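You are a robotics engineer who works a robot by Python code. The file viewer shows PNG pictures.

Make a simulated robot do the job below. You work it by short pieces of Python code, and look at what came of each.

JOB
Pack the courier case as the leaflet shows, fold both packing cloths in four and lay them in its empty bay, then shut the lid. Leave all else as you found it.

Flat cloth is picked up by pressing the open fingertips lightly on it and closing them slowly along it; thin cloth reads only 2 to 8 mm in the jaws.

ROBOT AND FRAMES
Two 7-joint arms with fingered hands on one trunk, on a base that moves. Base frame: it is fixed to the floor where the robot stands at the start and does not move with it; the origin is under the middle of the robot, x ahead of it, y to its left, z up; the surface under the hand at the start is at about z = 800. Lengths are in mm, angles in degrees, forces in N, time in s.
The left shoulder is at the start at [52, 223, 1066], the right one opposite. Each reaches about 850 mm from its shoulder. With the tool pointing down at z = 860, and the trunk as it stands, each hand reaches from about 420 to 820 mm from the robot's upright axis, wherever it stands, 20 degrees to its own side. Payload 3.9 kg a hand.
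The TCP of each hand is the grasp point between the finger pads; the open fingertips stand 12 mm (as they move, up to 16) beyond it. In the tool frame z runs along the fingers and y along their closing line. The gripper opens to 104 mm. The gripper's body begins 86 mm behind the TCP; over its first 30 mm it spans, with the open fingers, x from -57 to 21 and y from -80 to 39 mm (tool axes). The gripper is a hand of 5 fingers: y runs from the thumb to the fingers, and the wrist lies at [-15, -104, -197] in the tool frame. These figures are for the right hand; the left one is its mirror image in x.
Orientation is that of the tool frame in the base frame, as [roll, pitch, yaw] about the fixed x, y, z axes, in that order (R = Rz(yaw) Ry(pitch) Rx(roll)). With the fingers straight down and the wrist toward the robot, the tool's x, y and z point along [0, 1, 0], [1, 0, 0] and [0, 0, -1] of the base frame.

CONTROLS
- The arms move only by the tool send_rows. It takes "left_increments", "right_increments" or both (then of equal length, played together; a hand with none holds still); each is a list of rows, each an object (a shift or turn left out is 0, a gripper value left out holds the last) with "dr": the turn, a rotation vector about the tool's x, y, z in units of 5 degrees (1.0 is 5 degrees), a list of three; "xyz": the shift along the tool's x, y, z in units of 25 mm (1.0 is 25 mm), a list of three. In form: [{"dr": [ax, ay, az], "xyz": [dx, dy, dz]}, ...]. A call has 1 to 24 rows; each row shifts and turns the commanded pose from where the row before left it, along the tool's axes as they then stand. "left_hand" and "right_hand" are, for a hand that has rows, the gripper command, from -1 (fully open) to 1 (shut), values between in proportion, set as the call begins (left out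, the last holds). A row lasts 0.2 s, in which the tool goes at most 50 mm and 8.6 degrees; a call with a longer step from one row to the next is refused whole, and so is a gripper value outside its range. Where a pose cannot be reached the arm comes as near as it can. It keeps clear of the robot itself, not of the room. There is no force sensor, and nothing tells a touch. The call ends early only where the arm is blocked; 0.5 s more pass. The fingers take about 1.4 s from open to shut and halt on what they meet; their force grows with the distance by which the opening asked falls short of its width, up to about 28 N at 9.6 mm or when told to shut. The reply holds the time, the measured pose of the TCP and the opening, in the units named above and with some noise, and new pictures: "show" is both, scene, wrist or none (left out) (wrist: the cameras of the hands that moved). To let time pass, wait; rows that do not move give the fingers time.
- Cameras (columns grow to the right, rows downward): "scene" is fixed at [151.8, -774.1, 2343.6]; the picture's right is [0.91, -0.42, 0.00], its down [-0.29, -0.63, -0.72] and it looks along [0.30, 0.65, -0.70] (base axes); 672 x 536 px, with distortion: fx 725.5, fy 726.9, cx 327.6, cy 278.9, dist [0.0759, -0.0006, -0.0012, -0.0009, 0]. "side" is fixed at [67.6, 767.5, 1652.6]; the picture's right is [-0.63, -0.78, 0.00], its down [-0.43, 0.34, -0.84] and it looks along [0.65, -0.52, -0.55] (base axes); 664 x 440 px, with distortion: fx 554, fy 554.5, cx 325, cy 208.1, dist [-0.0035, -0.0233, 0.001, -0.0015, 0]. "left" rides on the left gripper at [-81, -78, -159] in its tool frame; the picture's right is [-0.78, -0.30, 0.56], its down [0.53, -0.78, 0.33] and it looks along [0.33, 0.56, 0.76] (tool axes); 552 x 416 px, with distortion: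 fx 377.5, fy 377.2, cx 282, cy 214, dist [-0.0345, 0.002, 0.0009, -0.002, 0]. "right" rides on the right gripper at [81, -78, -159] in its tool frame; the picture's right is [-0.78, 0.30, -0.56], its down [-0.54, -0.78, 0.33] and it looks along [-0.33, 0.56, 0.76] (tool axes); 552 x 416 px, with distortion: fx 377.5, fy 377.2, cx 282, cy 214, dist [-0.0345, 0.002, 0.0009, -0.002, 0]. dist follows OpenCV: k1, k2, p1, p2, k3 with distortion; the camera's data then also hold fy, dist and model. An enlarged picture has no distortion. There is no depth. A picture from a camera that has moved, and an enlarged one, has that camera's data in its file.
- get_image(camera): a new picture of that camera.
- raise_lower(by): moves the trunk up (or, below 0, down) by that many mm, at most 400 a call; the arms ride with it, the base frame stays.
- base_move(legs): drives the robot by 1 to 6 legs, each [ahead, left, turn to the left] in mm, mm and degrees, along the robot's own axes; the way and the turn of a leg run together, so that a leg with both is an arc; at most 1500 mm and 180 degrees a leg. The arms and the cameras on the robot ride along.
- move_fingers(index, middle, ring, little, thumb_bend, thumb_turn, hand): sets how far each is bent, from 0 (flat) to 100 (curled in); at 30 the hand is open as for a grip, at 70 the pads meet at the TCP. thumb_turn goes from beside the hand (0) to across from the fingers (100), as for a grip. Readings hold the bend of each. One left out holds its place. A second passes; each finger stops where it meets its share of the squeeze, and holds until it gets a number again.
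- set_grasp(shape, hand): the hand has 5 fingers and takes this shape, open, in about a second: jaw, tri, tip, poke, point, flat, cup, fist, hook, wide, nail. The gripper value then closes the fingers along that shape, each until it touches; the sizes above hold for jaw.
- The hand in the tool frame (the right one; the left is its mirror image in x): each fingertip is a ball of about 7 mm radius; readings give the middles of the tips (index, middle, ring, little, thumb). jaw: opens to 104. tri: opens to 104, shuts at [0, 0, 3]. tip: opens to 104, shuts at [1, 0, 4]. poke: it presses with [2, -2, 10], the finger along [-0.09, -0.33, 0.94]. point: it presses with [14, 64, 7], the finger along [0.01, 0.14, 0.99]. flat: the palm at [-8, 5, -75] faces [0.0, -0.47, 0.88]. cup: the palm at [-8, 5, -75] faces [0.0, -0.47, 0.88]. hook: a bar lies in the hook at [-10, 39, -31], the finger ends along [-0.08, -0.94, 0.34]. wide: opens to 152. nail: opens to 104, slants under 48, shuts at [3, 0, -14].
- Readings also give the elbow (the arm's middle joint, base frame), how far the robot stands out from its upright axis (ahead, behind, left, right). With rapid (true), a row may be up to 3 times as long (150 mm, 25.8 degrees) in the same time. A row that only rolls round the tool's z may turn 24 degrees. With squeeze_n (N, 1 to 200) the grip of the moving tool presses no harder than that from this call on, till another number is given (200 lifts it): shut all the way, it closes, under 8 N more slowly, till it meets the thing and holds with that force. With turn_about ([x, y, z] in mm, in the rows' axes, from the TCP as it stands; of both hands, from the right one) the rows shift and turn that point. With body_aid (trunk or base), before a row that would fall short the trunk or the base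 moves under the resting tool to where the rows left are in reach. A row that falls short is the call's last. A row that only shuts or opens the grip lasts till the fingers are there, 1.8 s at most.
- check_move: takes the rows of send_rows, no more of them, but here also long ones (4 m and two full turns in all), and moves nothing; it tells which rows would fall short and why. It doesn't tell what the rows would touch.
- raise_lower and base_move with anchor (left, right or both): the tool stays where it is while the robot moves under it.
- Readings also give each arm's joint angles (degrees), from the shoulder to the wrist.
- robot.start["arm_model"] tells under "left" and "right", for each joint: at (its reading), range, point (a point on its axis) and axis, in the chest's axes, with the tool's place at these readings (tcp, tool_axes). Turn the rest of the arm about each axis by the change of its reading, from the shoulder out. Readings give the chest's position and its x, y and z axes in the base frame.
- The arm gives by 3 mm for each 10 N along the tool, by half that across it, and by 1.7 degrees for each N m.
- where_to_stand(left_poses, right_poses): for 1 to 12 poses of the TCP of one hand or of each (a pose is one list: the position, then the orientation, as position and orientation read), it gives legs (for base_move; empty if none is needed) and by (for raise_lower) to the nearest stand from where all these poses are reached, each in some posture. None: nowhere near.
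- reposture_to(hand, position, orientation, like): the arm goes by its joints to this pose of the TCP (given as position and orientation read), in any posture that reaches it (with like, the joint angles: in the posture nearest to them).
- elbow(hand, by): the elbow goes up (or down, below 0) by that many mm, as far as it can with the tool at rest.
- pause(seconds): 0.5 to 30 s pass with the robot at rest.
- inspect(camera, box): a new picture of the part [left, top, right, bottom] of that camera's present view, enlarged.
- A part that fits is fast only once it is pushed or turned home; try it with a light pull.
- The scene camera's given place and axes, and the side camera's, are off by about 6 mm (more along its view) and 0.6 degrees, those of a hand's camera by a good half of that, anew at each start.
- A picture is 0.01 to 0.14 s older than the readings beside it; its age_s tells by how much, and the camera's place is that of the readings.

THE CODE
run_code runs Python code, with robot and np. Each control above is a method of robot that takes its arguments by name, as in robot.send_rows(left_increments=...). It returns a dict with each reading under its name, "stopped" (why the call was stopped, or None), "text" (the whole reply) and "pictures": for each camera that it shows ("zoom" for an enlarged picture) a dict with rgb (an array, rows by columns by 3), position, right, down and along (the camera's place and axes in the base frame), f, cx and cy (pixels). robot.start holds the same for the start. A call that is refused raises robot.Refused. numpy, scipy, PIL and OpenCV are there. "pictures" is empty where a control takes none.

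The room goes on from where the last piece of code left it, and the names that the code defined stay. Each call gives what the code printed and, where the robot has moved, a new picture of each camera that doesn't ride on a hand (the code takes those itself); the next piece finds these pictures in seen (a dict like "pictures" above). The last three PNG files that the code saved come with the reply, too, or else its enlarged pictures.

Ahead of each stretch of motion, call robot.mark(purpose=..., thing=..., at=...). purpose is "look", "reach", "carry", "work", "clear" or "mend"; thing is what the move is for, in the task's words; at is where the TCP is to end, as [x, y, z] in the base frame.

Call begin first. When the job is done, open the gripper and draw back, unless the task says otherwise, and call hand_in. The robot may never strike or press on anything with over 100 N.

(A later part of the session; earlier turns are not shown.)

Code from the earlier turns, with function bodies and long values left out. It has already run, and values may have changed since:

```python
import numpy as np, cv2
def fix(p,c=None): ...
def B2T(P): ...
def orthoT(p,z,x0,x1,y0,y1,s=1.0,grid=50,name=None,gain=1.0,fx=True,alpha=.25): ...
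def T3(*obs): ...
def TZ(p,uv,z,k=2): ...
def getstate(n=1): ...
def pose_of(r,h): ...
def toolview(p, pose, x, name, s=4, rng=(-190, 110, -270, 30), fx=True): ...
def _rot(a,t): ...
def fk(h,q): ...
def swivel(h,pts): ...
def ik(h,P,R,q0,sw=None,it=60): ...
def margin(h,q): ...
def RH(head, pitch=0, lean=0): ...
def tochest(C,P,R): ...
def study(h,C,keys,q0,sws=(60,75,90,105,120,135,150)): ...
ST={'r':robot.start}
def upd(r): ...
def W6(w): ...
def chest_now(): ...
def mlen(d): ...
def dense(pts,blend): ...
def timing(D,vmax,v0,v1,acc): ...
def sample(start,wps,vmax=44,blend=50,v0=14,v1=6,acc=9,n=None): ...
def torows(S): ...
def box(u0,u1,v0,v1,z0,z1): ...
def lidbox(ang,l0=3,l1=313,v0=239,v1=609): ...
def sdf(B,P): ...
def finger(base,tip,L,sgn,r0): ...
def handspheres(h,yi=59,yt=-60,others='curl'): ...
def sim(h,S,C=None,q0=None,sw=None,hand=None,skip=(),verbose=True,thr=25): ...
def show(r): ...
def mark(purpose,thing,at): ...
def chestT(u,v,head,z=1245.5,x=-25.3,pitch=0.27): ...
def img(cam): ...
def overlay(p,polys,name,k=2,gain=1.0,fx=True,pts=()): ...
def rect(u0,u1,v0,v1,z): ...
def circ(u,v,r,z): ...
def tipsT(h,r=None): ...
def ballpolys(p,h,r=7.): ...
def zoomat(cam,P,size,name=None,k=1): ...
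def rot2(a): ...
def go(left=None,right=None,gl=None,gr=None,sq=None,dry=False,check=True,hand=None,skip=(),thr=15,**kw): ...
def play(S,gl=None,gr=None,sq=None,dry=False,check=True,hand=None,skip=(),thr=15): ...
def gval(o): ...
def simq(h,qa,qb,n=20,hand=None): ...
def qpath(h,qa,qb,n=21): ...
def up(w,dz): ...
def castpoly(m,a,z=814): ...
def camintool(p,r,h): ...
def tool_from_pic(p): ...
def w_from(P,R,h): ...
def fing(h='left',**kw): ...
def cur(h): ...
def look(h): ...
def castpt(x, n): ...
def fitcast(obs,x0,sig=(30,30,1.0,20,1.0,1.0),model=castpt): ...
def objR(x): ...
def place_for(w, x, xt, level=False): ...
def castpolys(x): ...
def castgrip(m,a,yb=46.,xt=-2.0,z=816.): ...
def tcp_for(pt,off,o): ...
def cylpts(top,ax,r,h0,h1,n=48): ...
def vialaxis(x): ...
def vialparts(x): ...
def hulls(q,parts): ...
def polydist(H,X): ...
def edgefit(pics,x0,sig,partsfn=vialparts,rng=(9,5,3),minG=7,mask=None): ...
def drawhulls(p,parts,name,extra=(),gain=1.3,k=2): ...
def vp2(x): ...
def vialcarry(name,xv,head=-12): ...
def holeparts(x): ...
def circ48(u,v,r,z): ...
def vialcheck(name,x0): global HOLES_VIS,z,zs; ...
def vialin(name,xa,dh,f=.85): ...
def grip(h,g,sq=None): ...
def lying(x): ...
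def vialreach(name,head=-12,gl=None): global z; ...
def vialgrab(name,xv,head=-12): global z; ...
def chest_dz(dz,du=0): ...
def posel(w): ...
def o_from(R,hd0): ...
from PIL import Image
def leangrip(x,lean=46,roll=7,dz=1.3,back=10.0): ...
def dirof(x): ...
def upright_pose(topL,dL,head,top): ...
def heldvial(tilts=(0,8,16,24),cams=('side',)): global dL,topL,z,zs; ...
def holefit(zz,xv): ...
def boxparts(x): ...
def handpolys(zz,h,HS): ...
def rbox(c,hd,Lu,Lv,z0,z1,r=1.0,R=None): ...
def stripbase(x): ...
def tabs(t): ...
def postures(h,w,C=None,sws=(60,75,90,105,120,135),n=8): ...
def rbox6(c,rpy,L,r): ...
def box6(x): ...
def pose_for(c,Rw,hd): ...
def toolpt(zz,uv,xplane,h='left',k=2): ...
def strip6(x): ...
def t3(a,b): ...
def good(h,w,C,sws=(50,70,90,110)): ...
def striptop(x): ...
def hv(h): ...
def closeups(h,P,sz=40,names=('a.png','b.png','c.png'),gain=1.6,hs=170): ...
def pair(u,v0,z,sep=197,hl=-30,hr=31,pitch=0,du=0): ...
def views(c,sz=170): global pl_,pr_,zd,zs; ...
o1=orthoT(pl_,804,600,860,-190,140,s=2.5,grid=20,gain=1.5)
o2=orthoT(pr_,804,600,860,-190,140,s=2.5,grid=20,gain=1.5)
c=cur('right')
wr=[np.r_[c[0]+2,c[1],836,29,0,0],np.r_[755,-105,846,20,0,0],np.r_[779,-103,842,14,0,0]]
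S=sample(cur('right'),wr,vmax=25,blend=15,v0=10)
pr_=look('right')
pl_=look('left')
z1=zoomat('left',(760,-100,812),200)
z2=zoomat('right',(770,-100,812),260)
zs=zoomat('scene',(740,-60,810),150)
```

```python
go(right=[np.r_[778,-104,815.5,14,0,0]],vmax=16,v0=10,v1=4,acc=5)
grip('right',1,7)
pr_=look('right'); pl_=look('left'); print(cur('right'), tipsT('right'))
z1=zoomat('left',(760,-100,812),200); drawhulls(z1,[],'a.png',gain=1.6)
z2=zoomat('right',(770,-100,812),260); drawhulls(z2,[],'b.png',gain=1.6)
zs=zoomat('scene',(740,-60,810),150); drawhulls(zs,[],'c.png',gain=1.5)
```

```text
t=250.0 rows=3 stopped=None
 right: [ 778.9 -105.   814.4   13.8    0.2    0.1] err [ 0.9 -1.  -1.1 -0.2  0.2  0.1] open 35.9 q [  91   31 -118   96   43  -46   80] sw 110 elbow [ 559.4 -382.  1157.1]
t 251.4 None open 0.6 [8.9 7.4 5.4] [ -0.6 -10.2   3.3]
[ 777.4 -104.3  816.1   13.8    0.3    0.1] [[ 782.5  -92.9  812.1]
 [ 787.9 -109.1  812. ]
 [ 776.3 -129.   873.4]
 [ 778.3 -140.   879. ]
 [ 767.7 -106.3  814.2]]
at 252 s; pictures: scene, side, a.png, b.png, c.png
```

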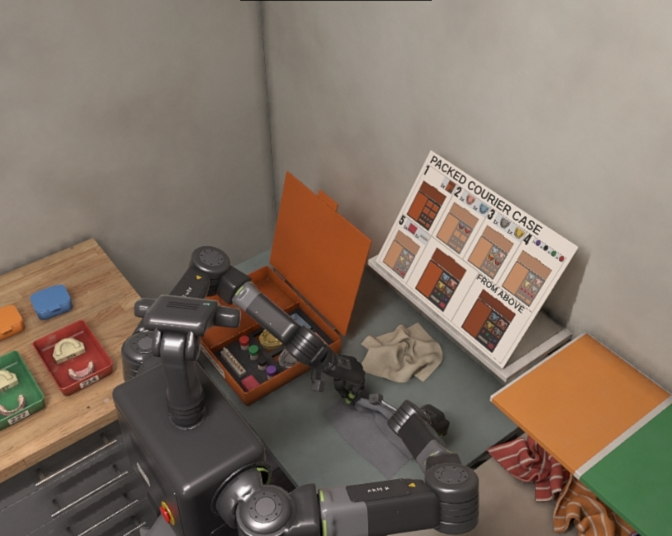

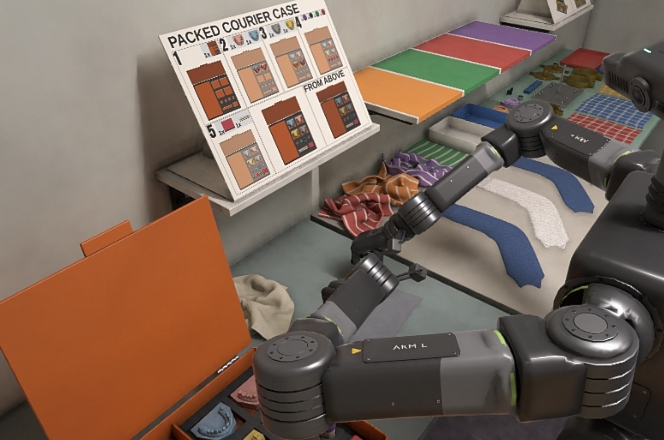

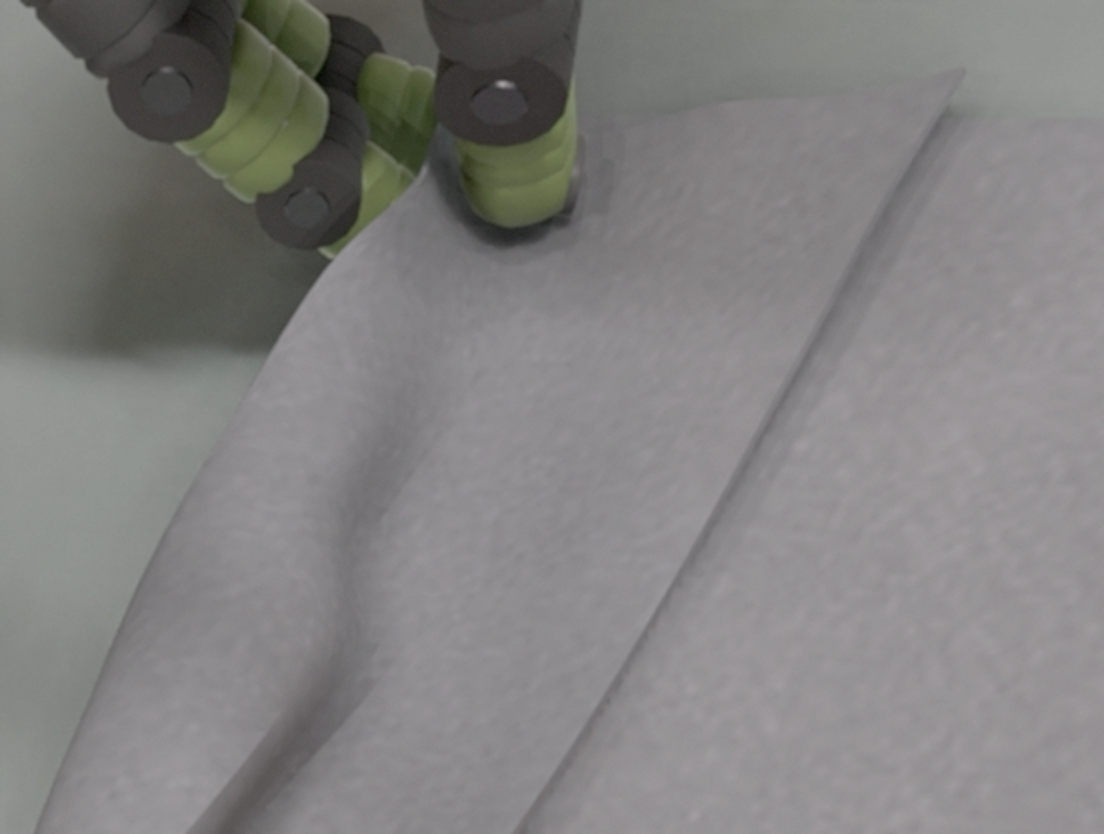

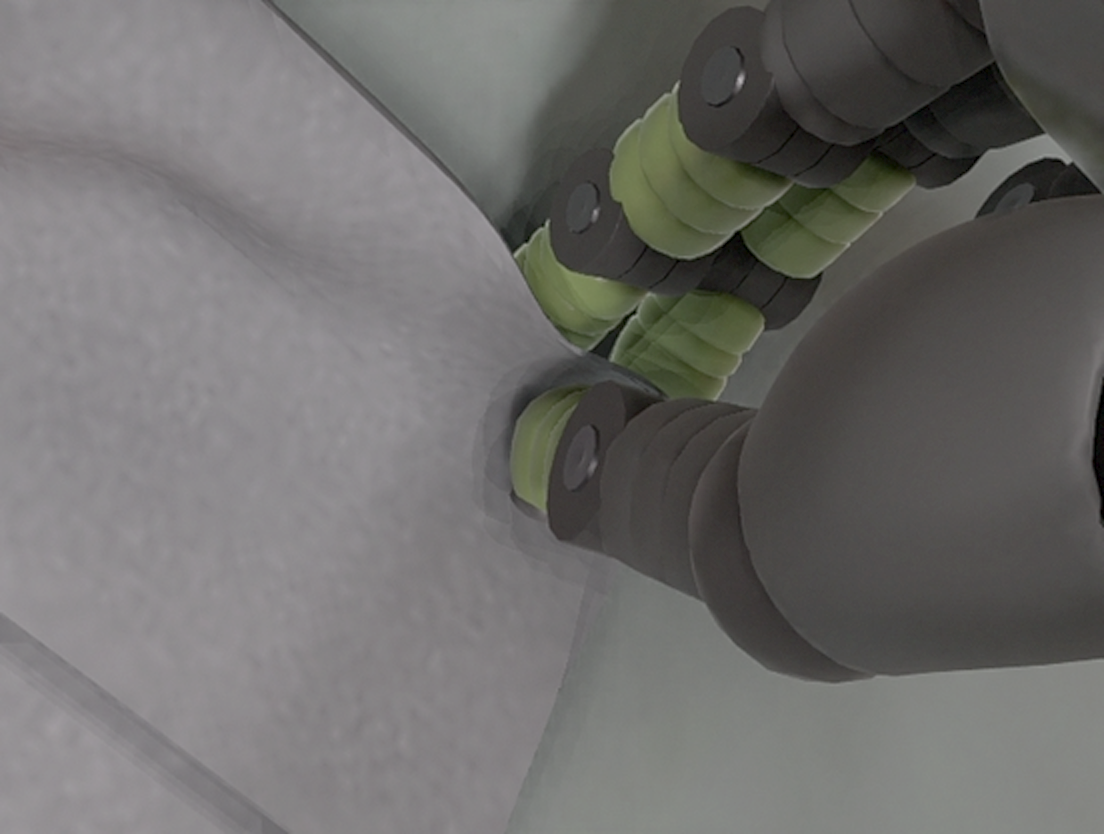

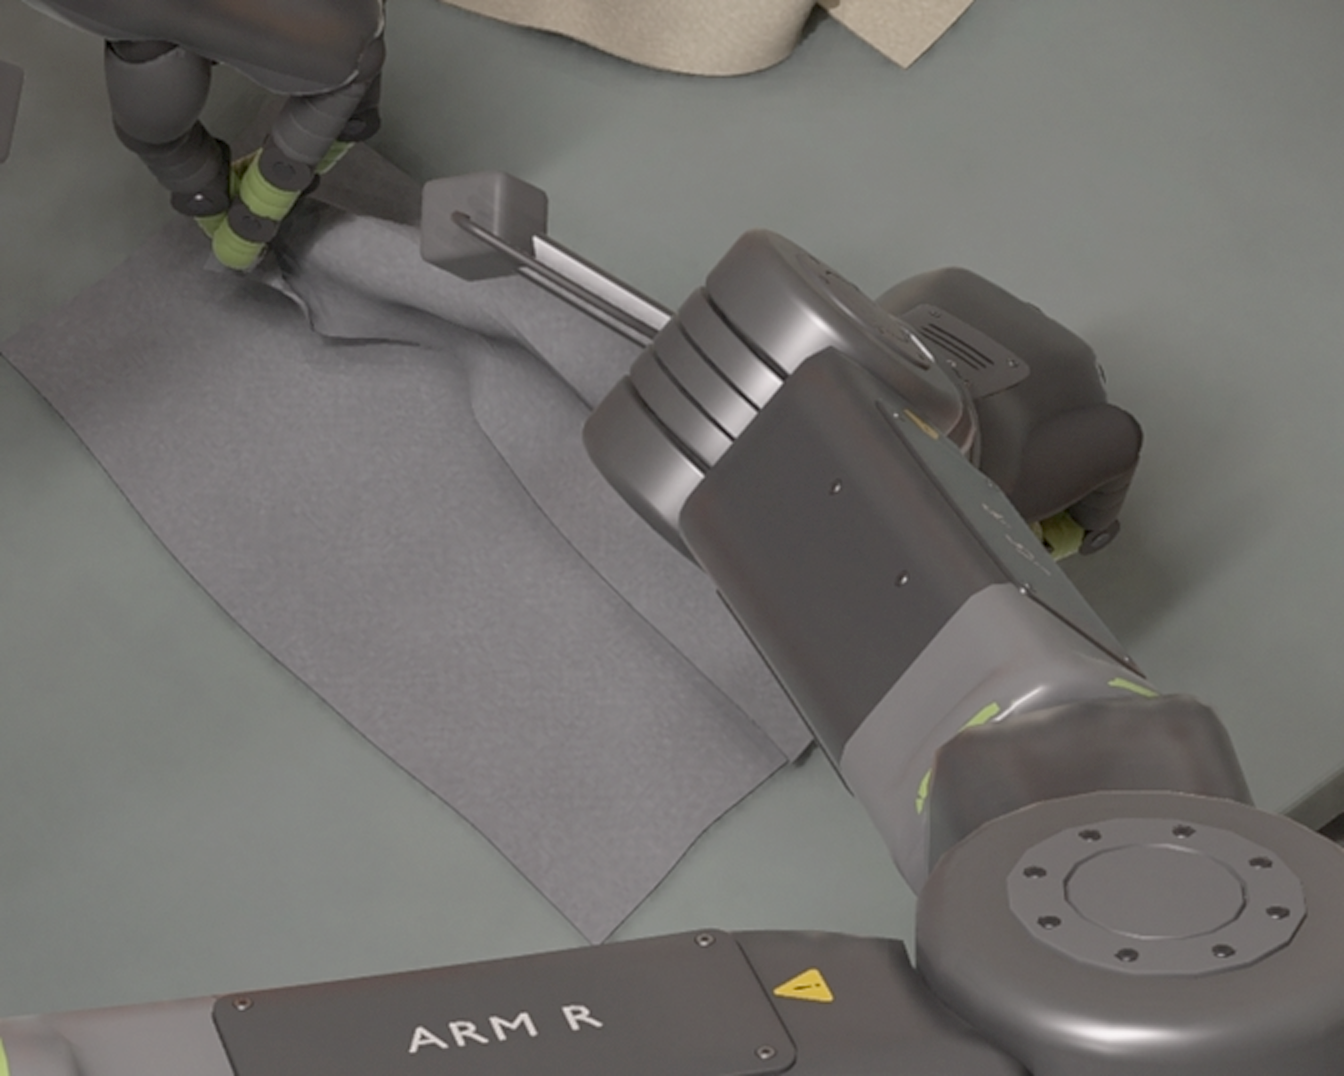

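```python
mark('work','grey packing cloth, first fold',np.r_[705,-117,820])
go(right=[np.r_[772,-105,840,14,0,0],np.r_[748,-110,862,14,0,0]],vmax=16,v0=8,v1=6,acc=5,blend=20)
def v3(c,sz=150):
    global pr_,pl_,zs
    pr_=look('right'); pl_=look('left')
    drawhulls(pl_,[],'a.png',gain=1.6); drawhulls(pr_,[],'b.png',gain=1.6)
    zs=zoomat('scene',c,sz); drawhulls(zs,[],'c.png',gain=1.5)
v3((710,-30,820),170); print(cur('right'), ST['r']['right_fingertips'])
```

```text
t=253.5 rows=5 stopped=None
 right: [ 748.3 -110.7  861.4   13.7   -0.    -0.2] err [ 0.3 -0.7 -0.6 -0.3 -0.  -0.2] open 0.1 q [  96   35 -116  107   46  -52   79] sw 109 elbow [ 544.8 -401.7 1183.5]
[ 748.4 -109.5  861.7   13.8   -0.2   -0.2] [[9.1, 2.1, 4.0], [-7.6, 4.6, 5.4], [-25.0, -4.7, -65.6], [-36.8, -6.2, -69.7], [0.1, -10.3, 4.2]]
at 253 s; pictures: scene, side, a.png, b.png, c.png
```

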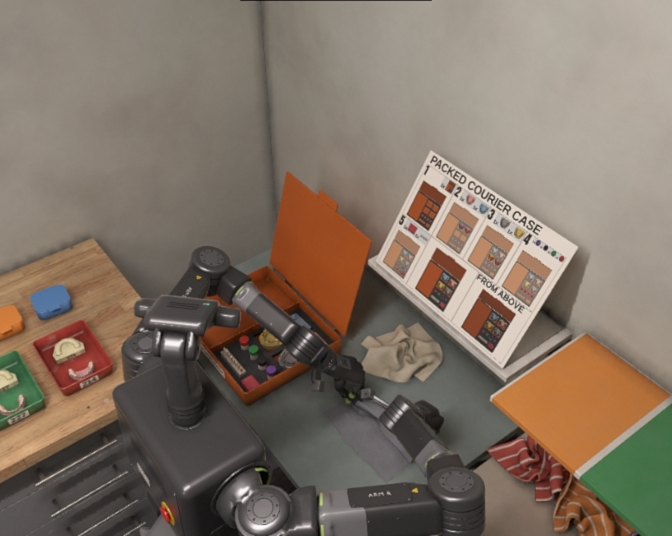

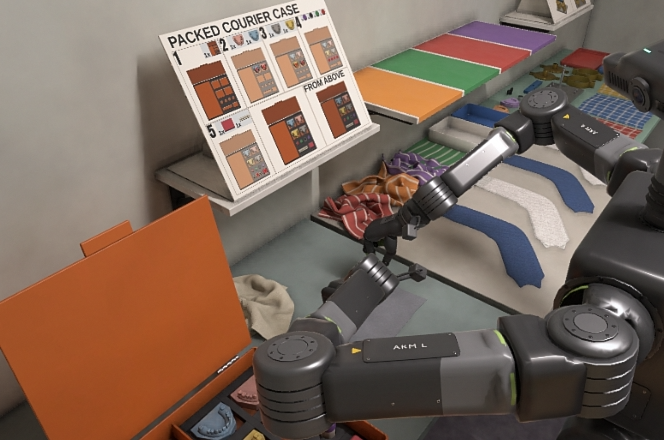

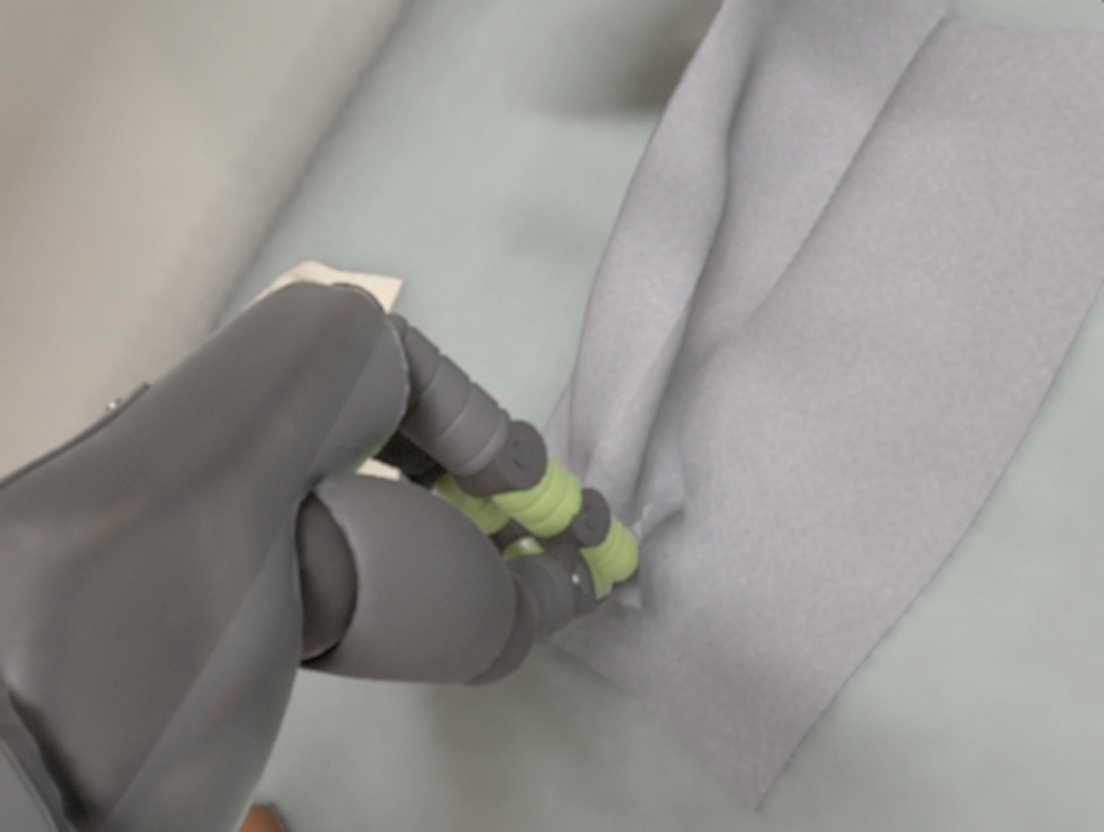

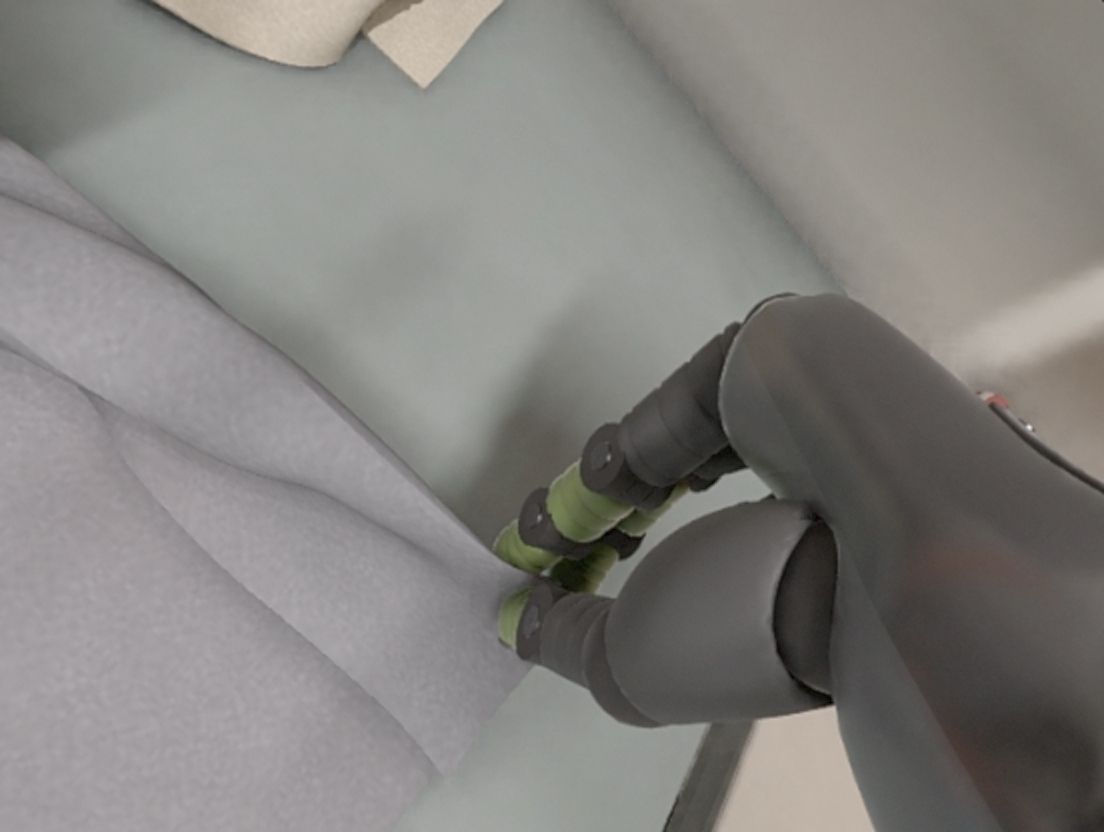

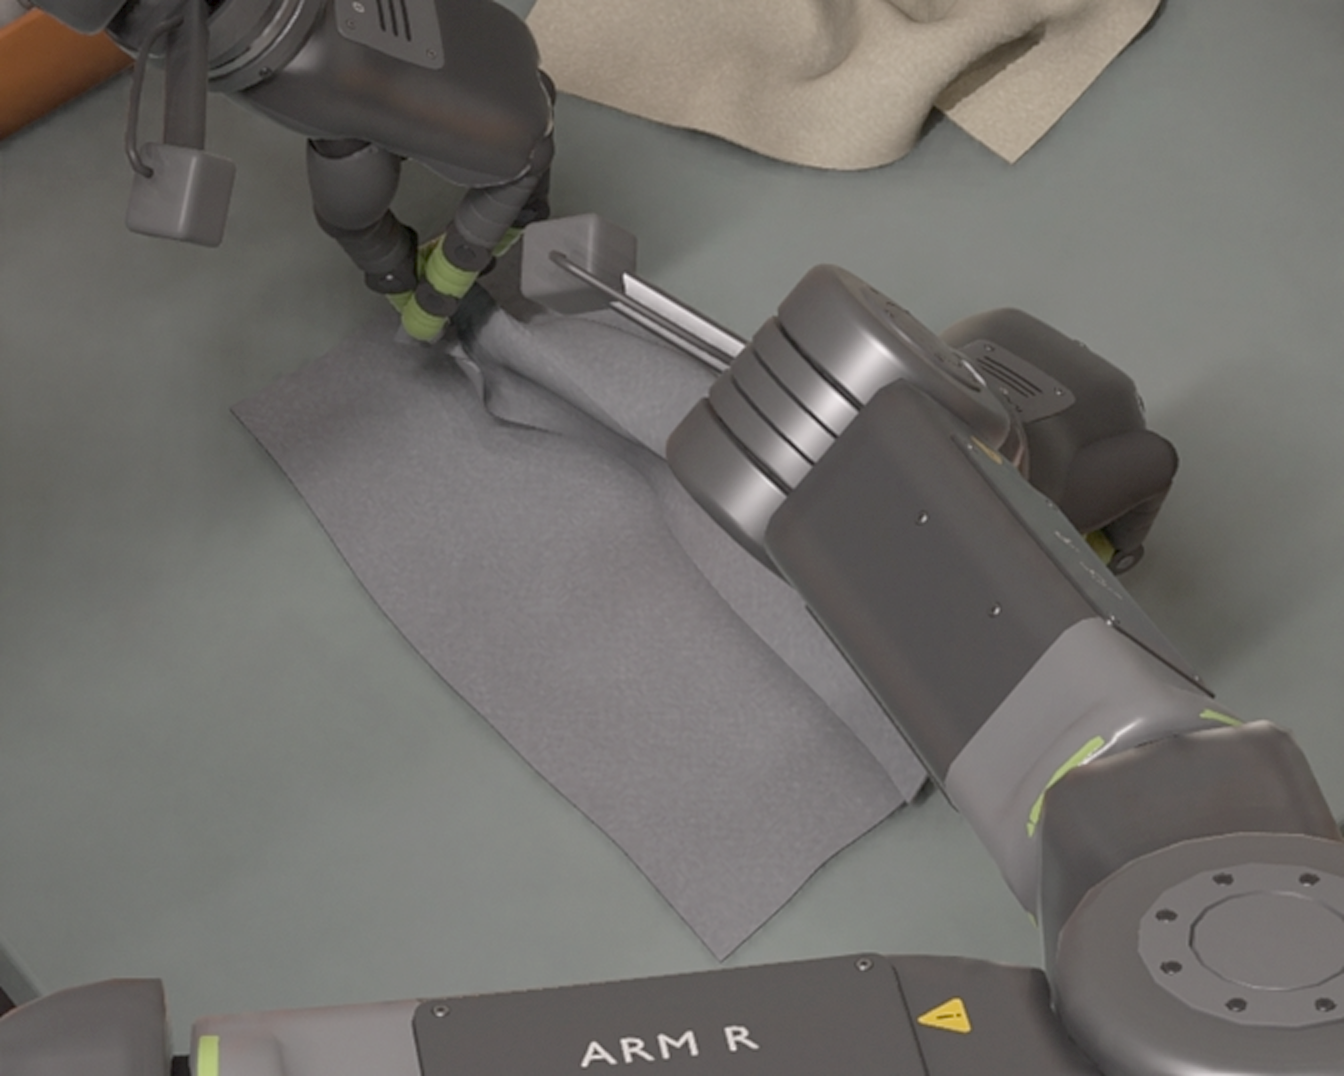

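```python
print('top corner', T3((pr_,(440,775),2),(zs,(908,803),2)))
print('lower L', TZ(zs,(230,407),802), 'lower R', TZ(zs,(722,961),802))
print('lower L from left cam', TZ(pl_,(757,810),802))
z2=zoomat('right',(720,-40,815),330); drawhulls(z2,[],'a.png',gain=1.6)
z1=zoomat('left',(710,20,815),260); drawhulls(z1,[],'b.png',gain=1.6)
o1=orthoT(pl_,804,600,860,-190,140,s=2.5,grid=20,gain=1.5); o2=orthoT(zs,804,600,860,-190,140,s=2.5,grid=20,gain=1.5)
Image.fromarray(np.hstack([o1,o2])).save('c.png')
```

```text
top corner (array([ 712.3, -135.1,  804.9]), [[1.5, -1.2], [-1.5, 0.8]])
lower L [636.7 108.3 802. ] lower R [ 634.6 -141.   802. ]
lower L from left cam [636.6 107.1 802. ]
at 253 s; pictures: a.png, b.png, c.png
```

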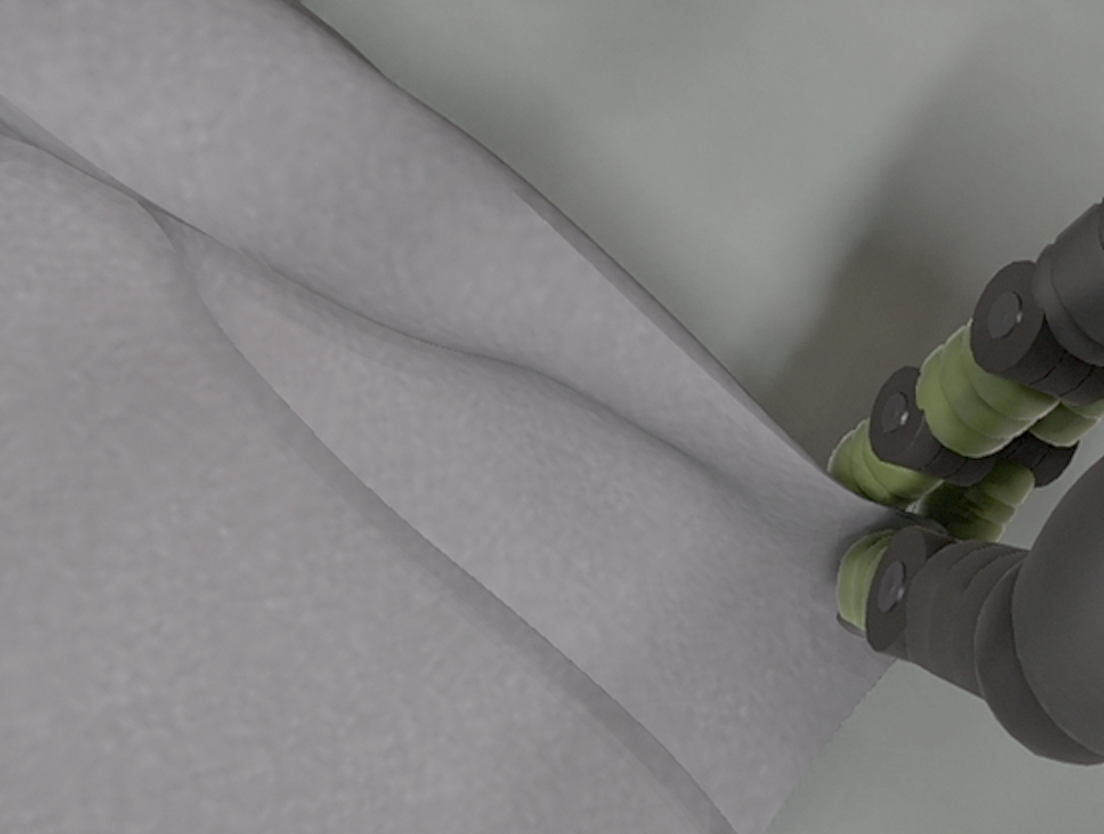

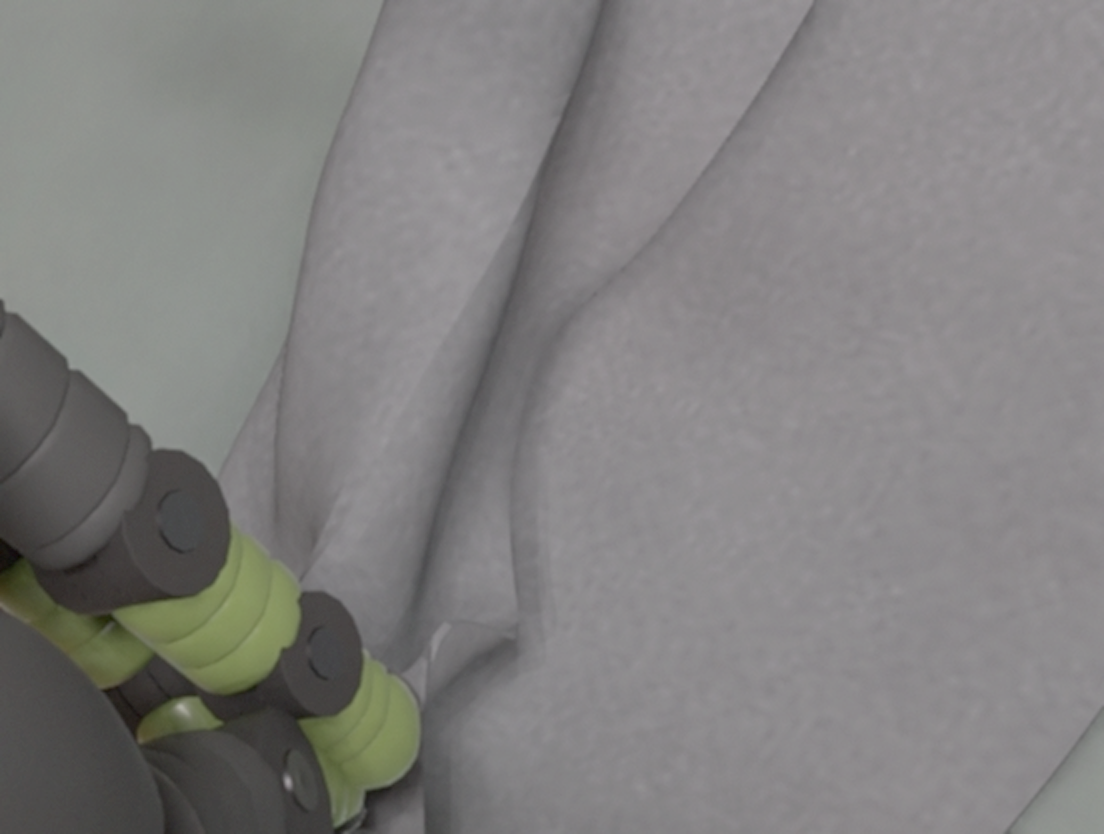

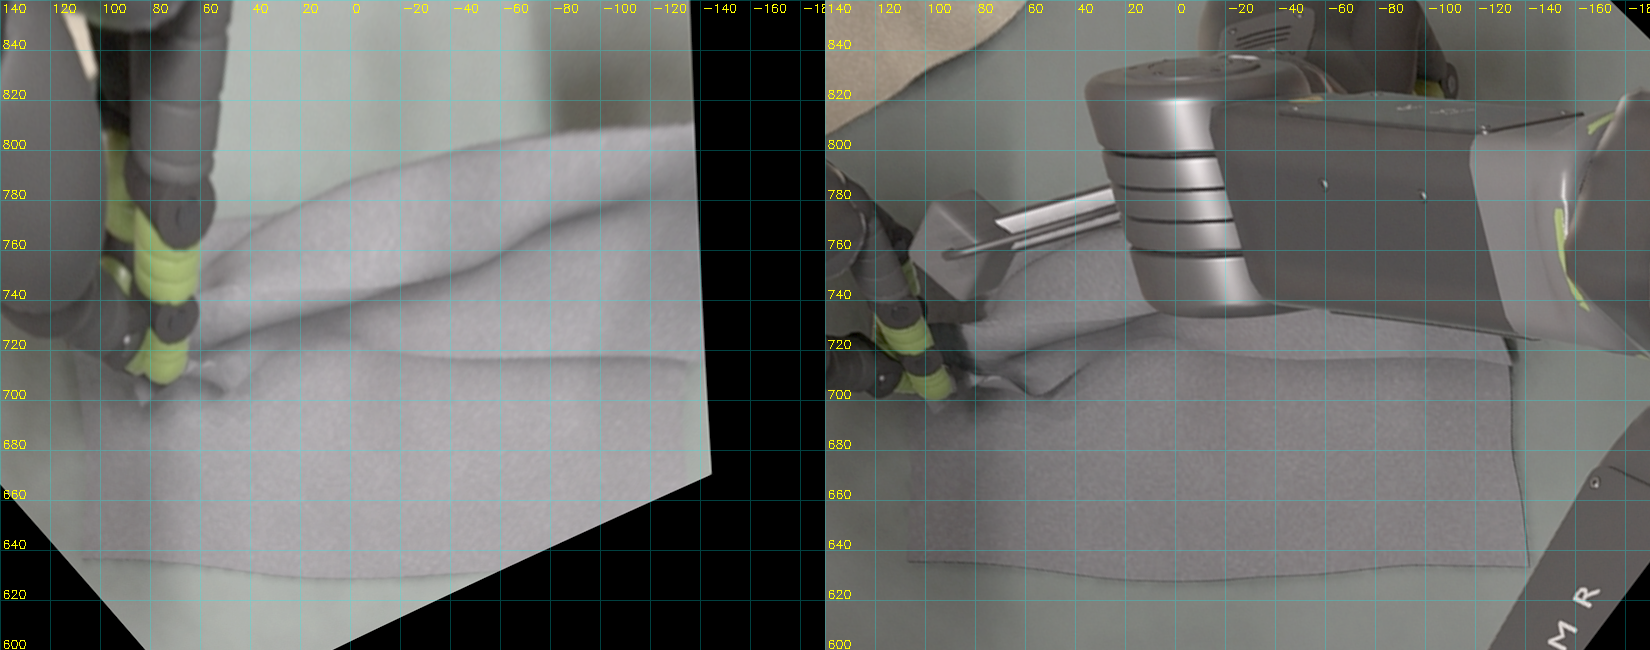

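```python
wr=[np.r_[740,-111,876,16,-8,0],np.r_[690,-116,880,22,-22,0]]
wl=[np.r_[690,77,874,-30,0,0],np.r_[668,81,876,-30,0,0]]
go(left=wl,right=wr,dry=True,vmax=20,blend=20,hand={'right':handspheres('right',8,-8,'tri'),'left':handspheres('left',8,-8,'tri')},skip=('table',))
print([j['range'] for j in robot.start['arm_model']['right']['joints']] if 'joints' in robot.start['arm_model']['right'] else robot.start['arm_model']['right'])
def handgap(wl,wr,yi=8,yt=-8):
    out=[]
    X={}
    for h,w in (('left',wl),('right',wr)):
        H,N=handspheres(h,yi,yt,'tri'); X[h]=(np.c_[H[:,:3]@RH(*w[3:]).T+w[:3],H[:,3]],N)
    A,B=X['left'][0],X['right'][0]
    D=np.linalg.norm(A[:,None,:3]-B[None,:,:3],axis=2)-A[:,None,3]-B[None,:,3]
    i,j=np.unravel_index(D.argmin(),D.shape); return round(float(D.min()),1),X['left'][1][i],X['right'][1][j]
print(handgap(wl[-1],wr[-1]), handgap(cur('left'),cur('right')))
```

```text
left n=7 margin(22, 'j4', 7) fails[] q_end [  86   45 -103  122   44  -56   63] {}
right n=7 margin(31, 'j3', 0) fails[] q_end [ 101   33 -114  103   80  -60   52] {}
every row is in reach
left fingertips at the last pose, as now bent (base frame): [[631.0, 209.0, 872.0], [640.0, 228.0, 871.0], [640.0, 243.0, 940.0], [642.0, 255.0, 946.0], [633.0, 219.0, 873.0]]
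right fingertips at the last pose, as now bent (base frame): [[696.0, 38.0, 875.0], [707.0, 24.0, 873.0], [730.0, 19.0, 942.0], [738.0, 10.0, 947.0], [691.0, 23.0, 880.0]]
{'at': [139.51, 7.18, -78.78, 83.1, -87.25, 102.03, -103.36], 'range': [[-66.0, 170.0], [-23.0, 147.0], [-147.0, 147.0], [2.0, 144.0], [-164.0, 164.0], [-115.0, 115.0], [-172.0, 172.0]], 'point': [[39.4, -155.9, 0.2], [39.4, -225.4, 0.1], [102.7, -237.9, 74.2], [248.9, -247.4, 251.7], [262.8, -160.3, 296.2], [264.6, 35.2, 360.1], [303.8, 35.4, 321.5]], 'axis': [[0.0003, -1.0, -0.0022], [0.7609, 0.0017, -0.6489], [0.6438, -0.1265, 0.7546], [-0.7621, -0.1946, 0.6176], [0.0091, 0.9505, 0.3107], [-0.6833, 0.2328, -0.6921], [0.7122, 0.0033, -0.702]], 'slides': [False, False, False, False, False, False, False], 'tcp': [396.8, 51.0, 180.3], 'tool_axes': [[-0.0012, 1.0, 0.0036], [0.9892, 0.0006, 0.1463], [0.1463, 0.0037, -0.9892]]}
(78.5, 'cam', 'cam') (60.0, 'cam', 'cam')
at 253 s; pictures: scene, side
```

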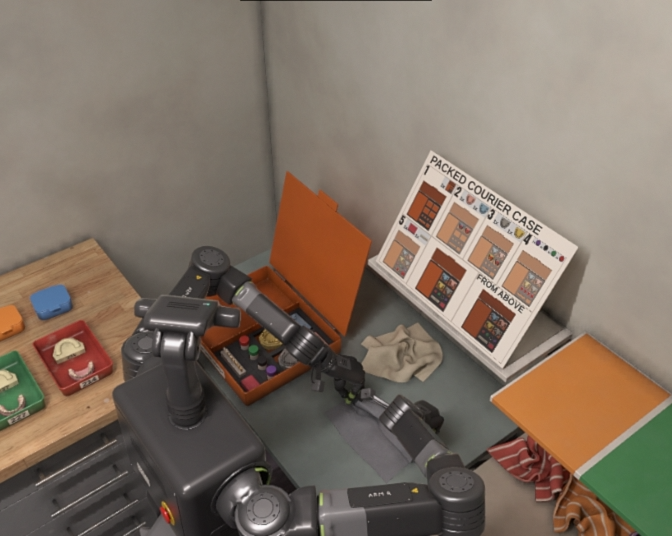

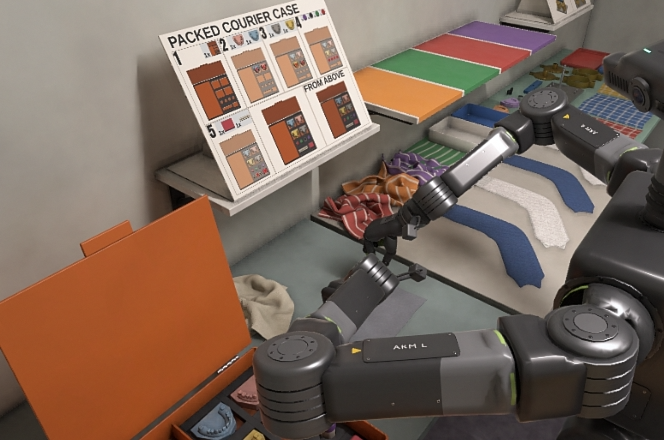

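```python
go(left=wl,right=wr,vmax=20,v0=10,blend=20)
v3((690,-20,820),170); print(cur('right'), ST['r']['right_fingertips'])
```

```text
t=255.5 rows=8 stopped=None
 left: [668.6  81.1 874.7 -30.   -0.1   0.1] err [ 0.6  0.1 -1.3  0.  -0.1  0.1] open 0.0 q [  85   44 -102  122   44  -57   62] sw 96 elbow [ 508.7  431.7 1139.8]
 right: [ 691.7 -115.7  879.9   21.9  -21.7    0.1] err [ 1.7  0.3 -0.1 -0.1  0.3  0.1] open 0.1 q [ 104   32 -118  103   82  -56   52] sw 113 elbow [ 551.2 -389.5 1220.5]
[ 690.2 -116.1  879.9   22.2  -21.8    0. ] [[9.1, 2.1, 4.0], [-7.6, 4.6, 5.4], [-24.7, -4.2, -65.3], [-36.8, -6.2, -69.7], [0.1, -10.3, 4.2]]
at 256 s; pictures: scene, side, a.png, b.png, c.png
```

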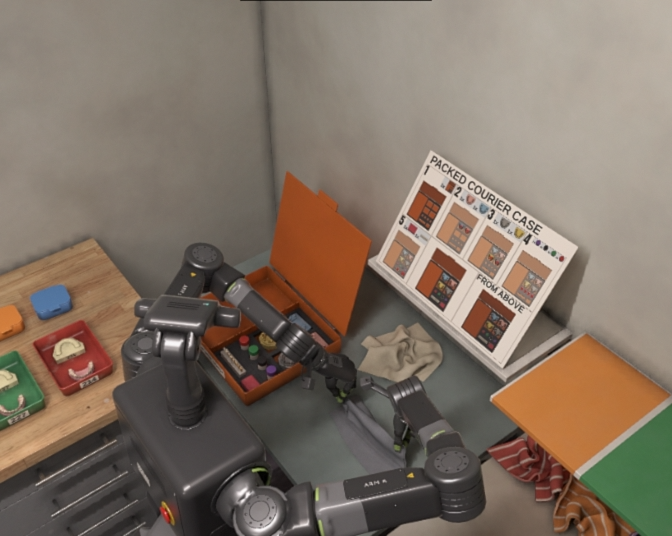

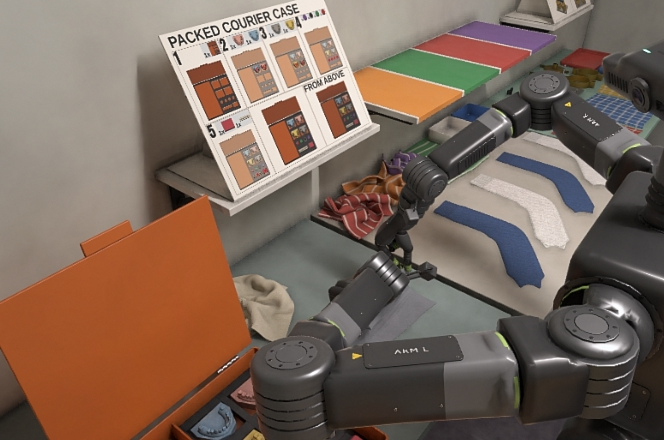

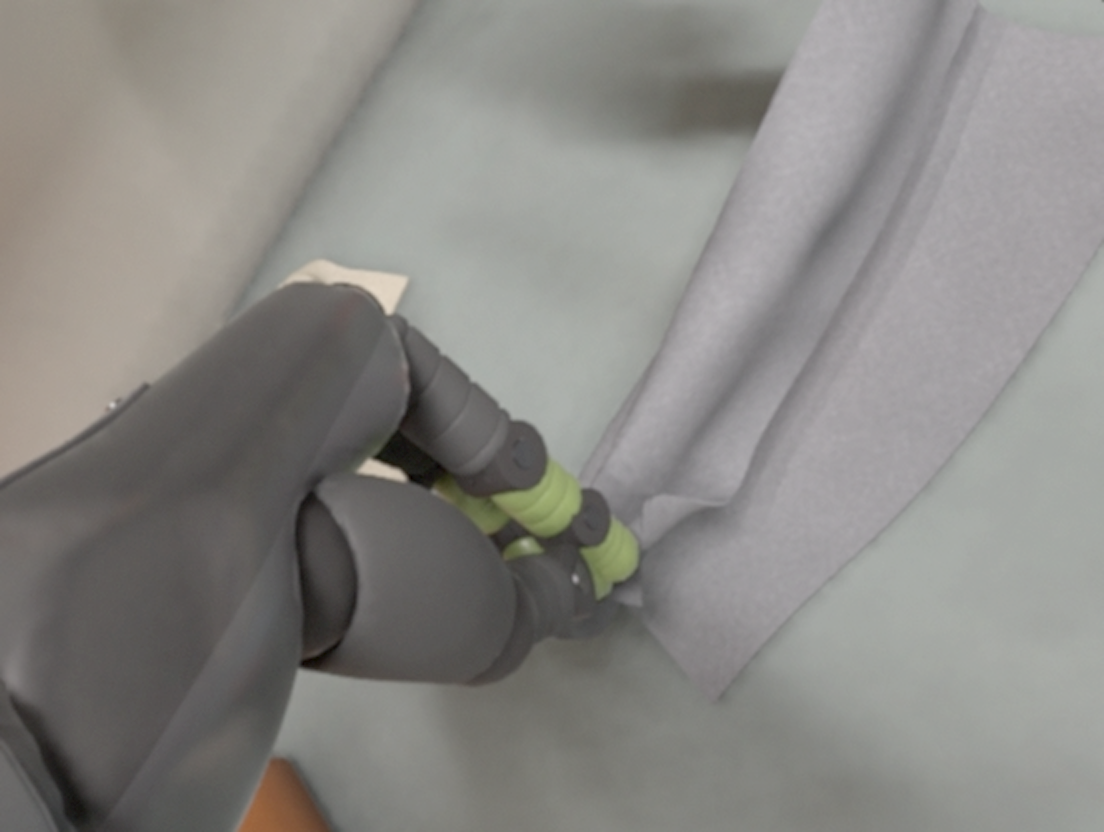

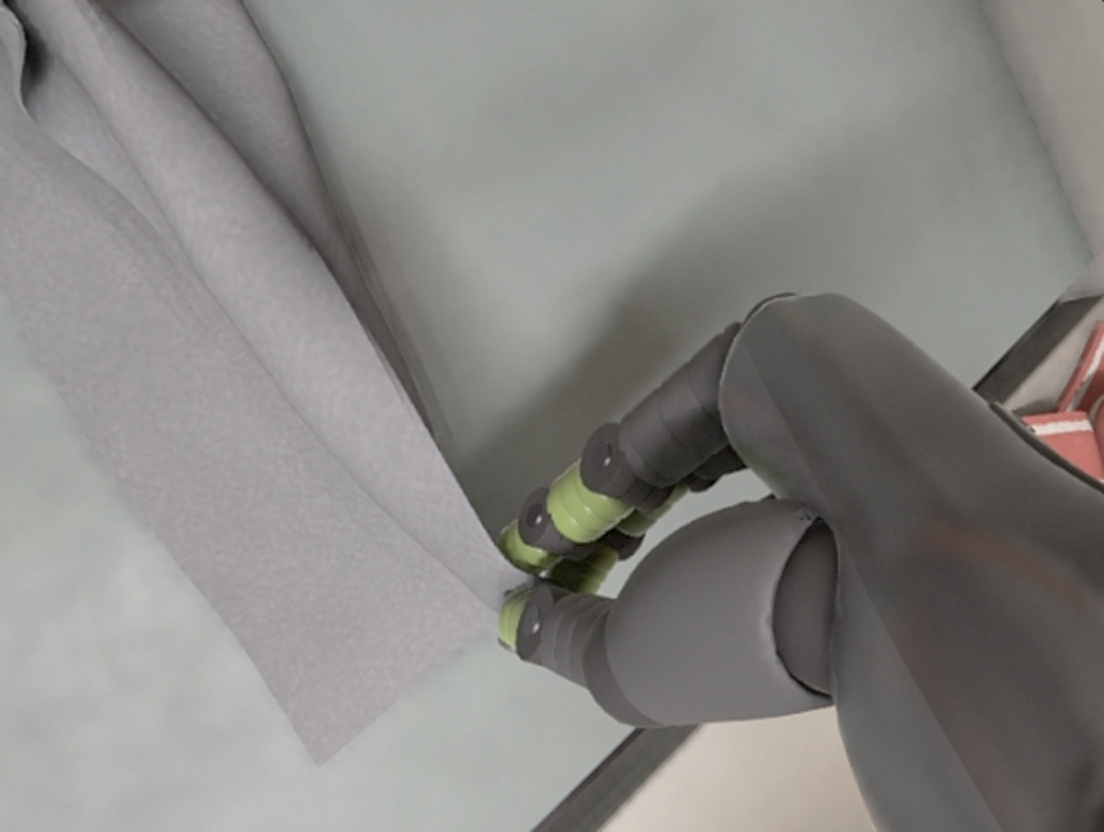

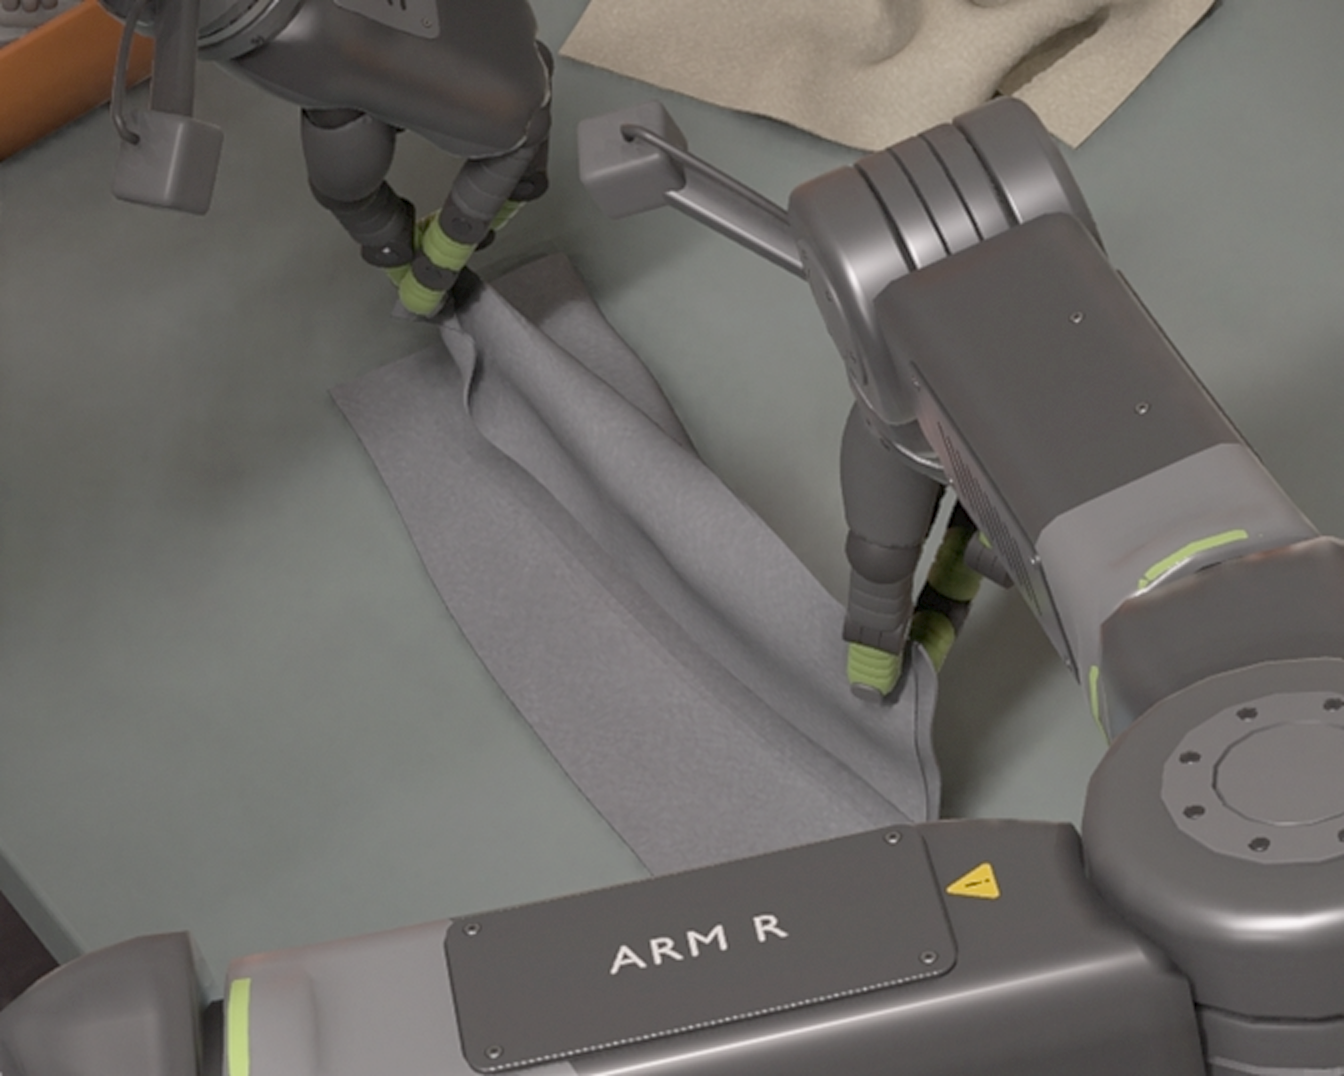

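```python
print('lower L', TZ(zs,(330,392),802), TZ(pl_,(717,697),802), 'lower R', TZ(pr_,(320,765),802))
print('top corner', T3((pl_,(977,3),2),(zs,(925,828),2)))
print('left loop end', T3((zs,(563,254),2),(pr_,(215,-60),2)), TZ(zs,(563,254),812))
print('left top corner', T3((zs,(392,314),2),(pl_,(640,606),2)))
z2=zoomat('right',(680,-100,830),300); drawhulls(z2,[],'a.png',gain=1.6)
zd=zoomat('side',(670,-90,830),130); drawhulls(zd,[],'b.png',gain=1.6)
o1=orthoT(pr_,802,560,820,-190,140,s=2.5,grid=20,gain=1.5); o2=orthoT(zs,802,560,820,-190,140,s=2.5,grid=20,gain=1.5)
Image.fromarray(np.hstack([o1,o2])).save('c.png')
```

```text
lower L [646.  100.9 802. ] [646.   98.7 802. ] lower R [ 611.9 -143.2  802. ]
top corner (array([ 687.6, -142.1,  815.7]), [[-0.6, -0.2], [-0.4, 0.5]])
left loop end (array([724.2,  74.7, 836.6]), [[4.3, 3.8], [-5.4, -6.4]]) [735.9  92.9 812. ]
left top corner (array([656. ,  81.4, 856.5]), [[-0.3, 0.5], [-0.6, -0.2]])
at 256 s; pictures: a.png, b.png, c.png
```

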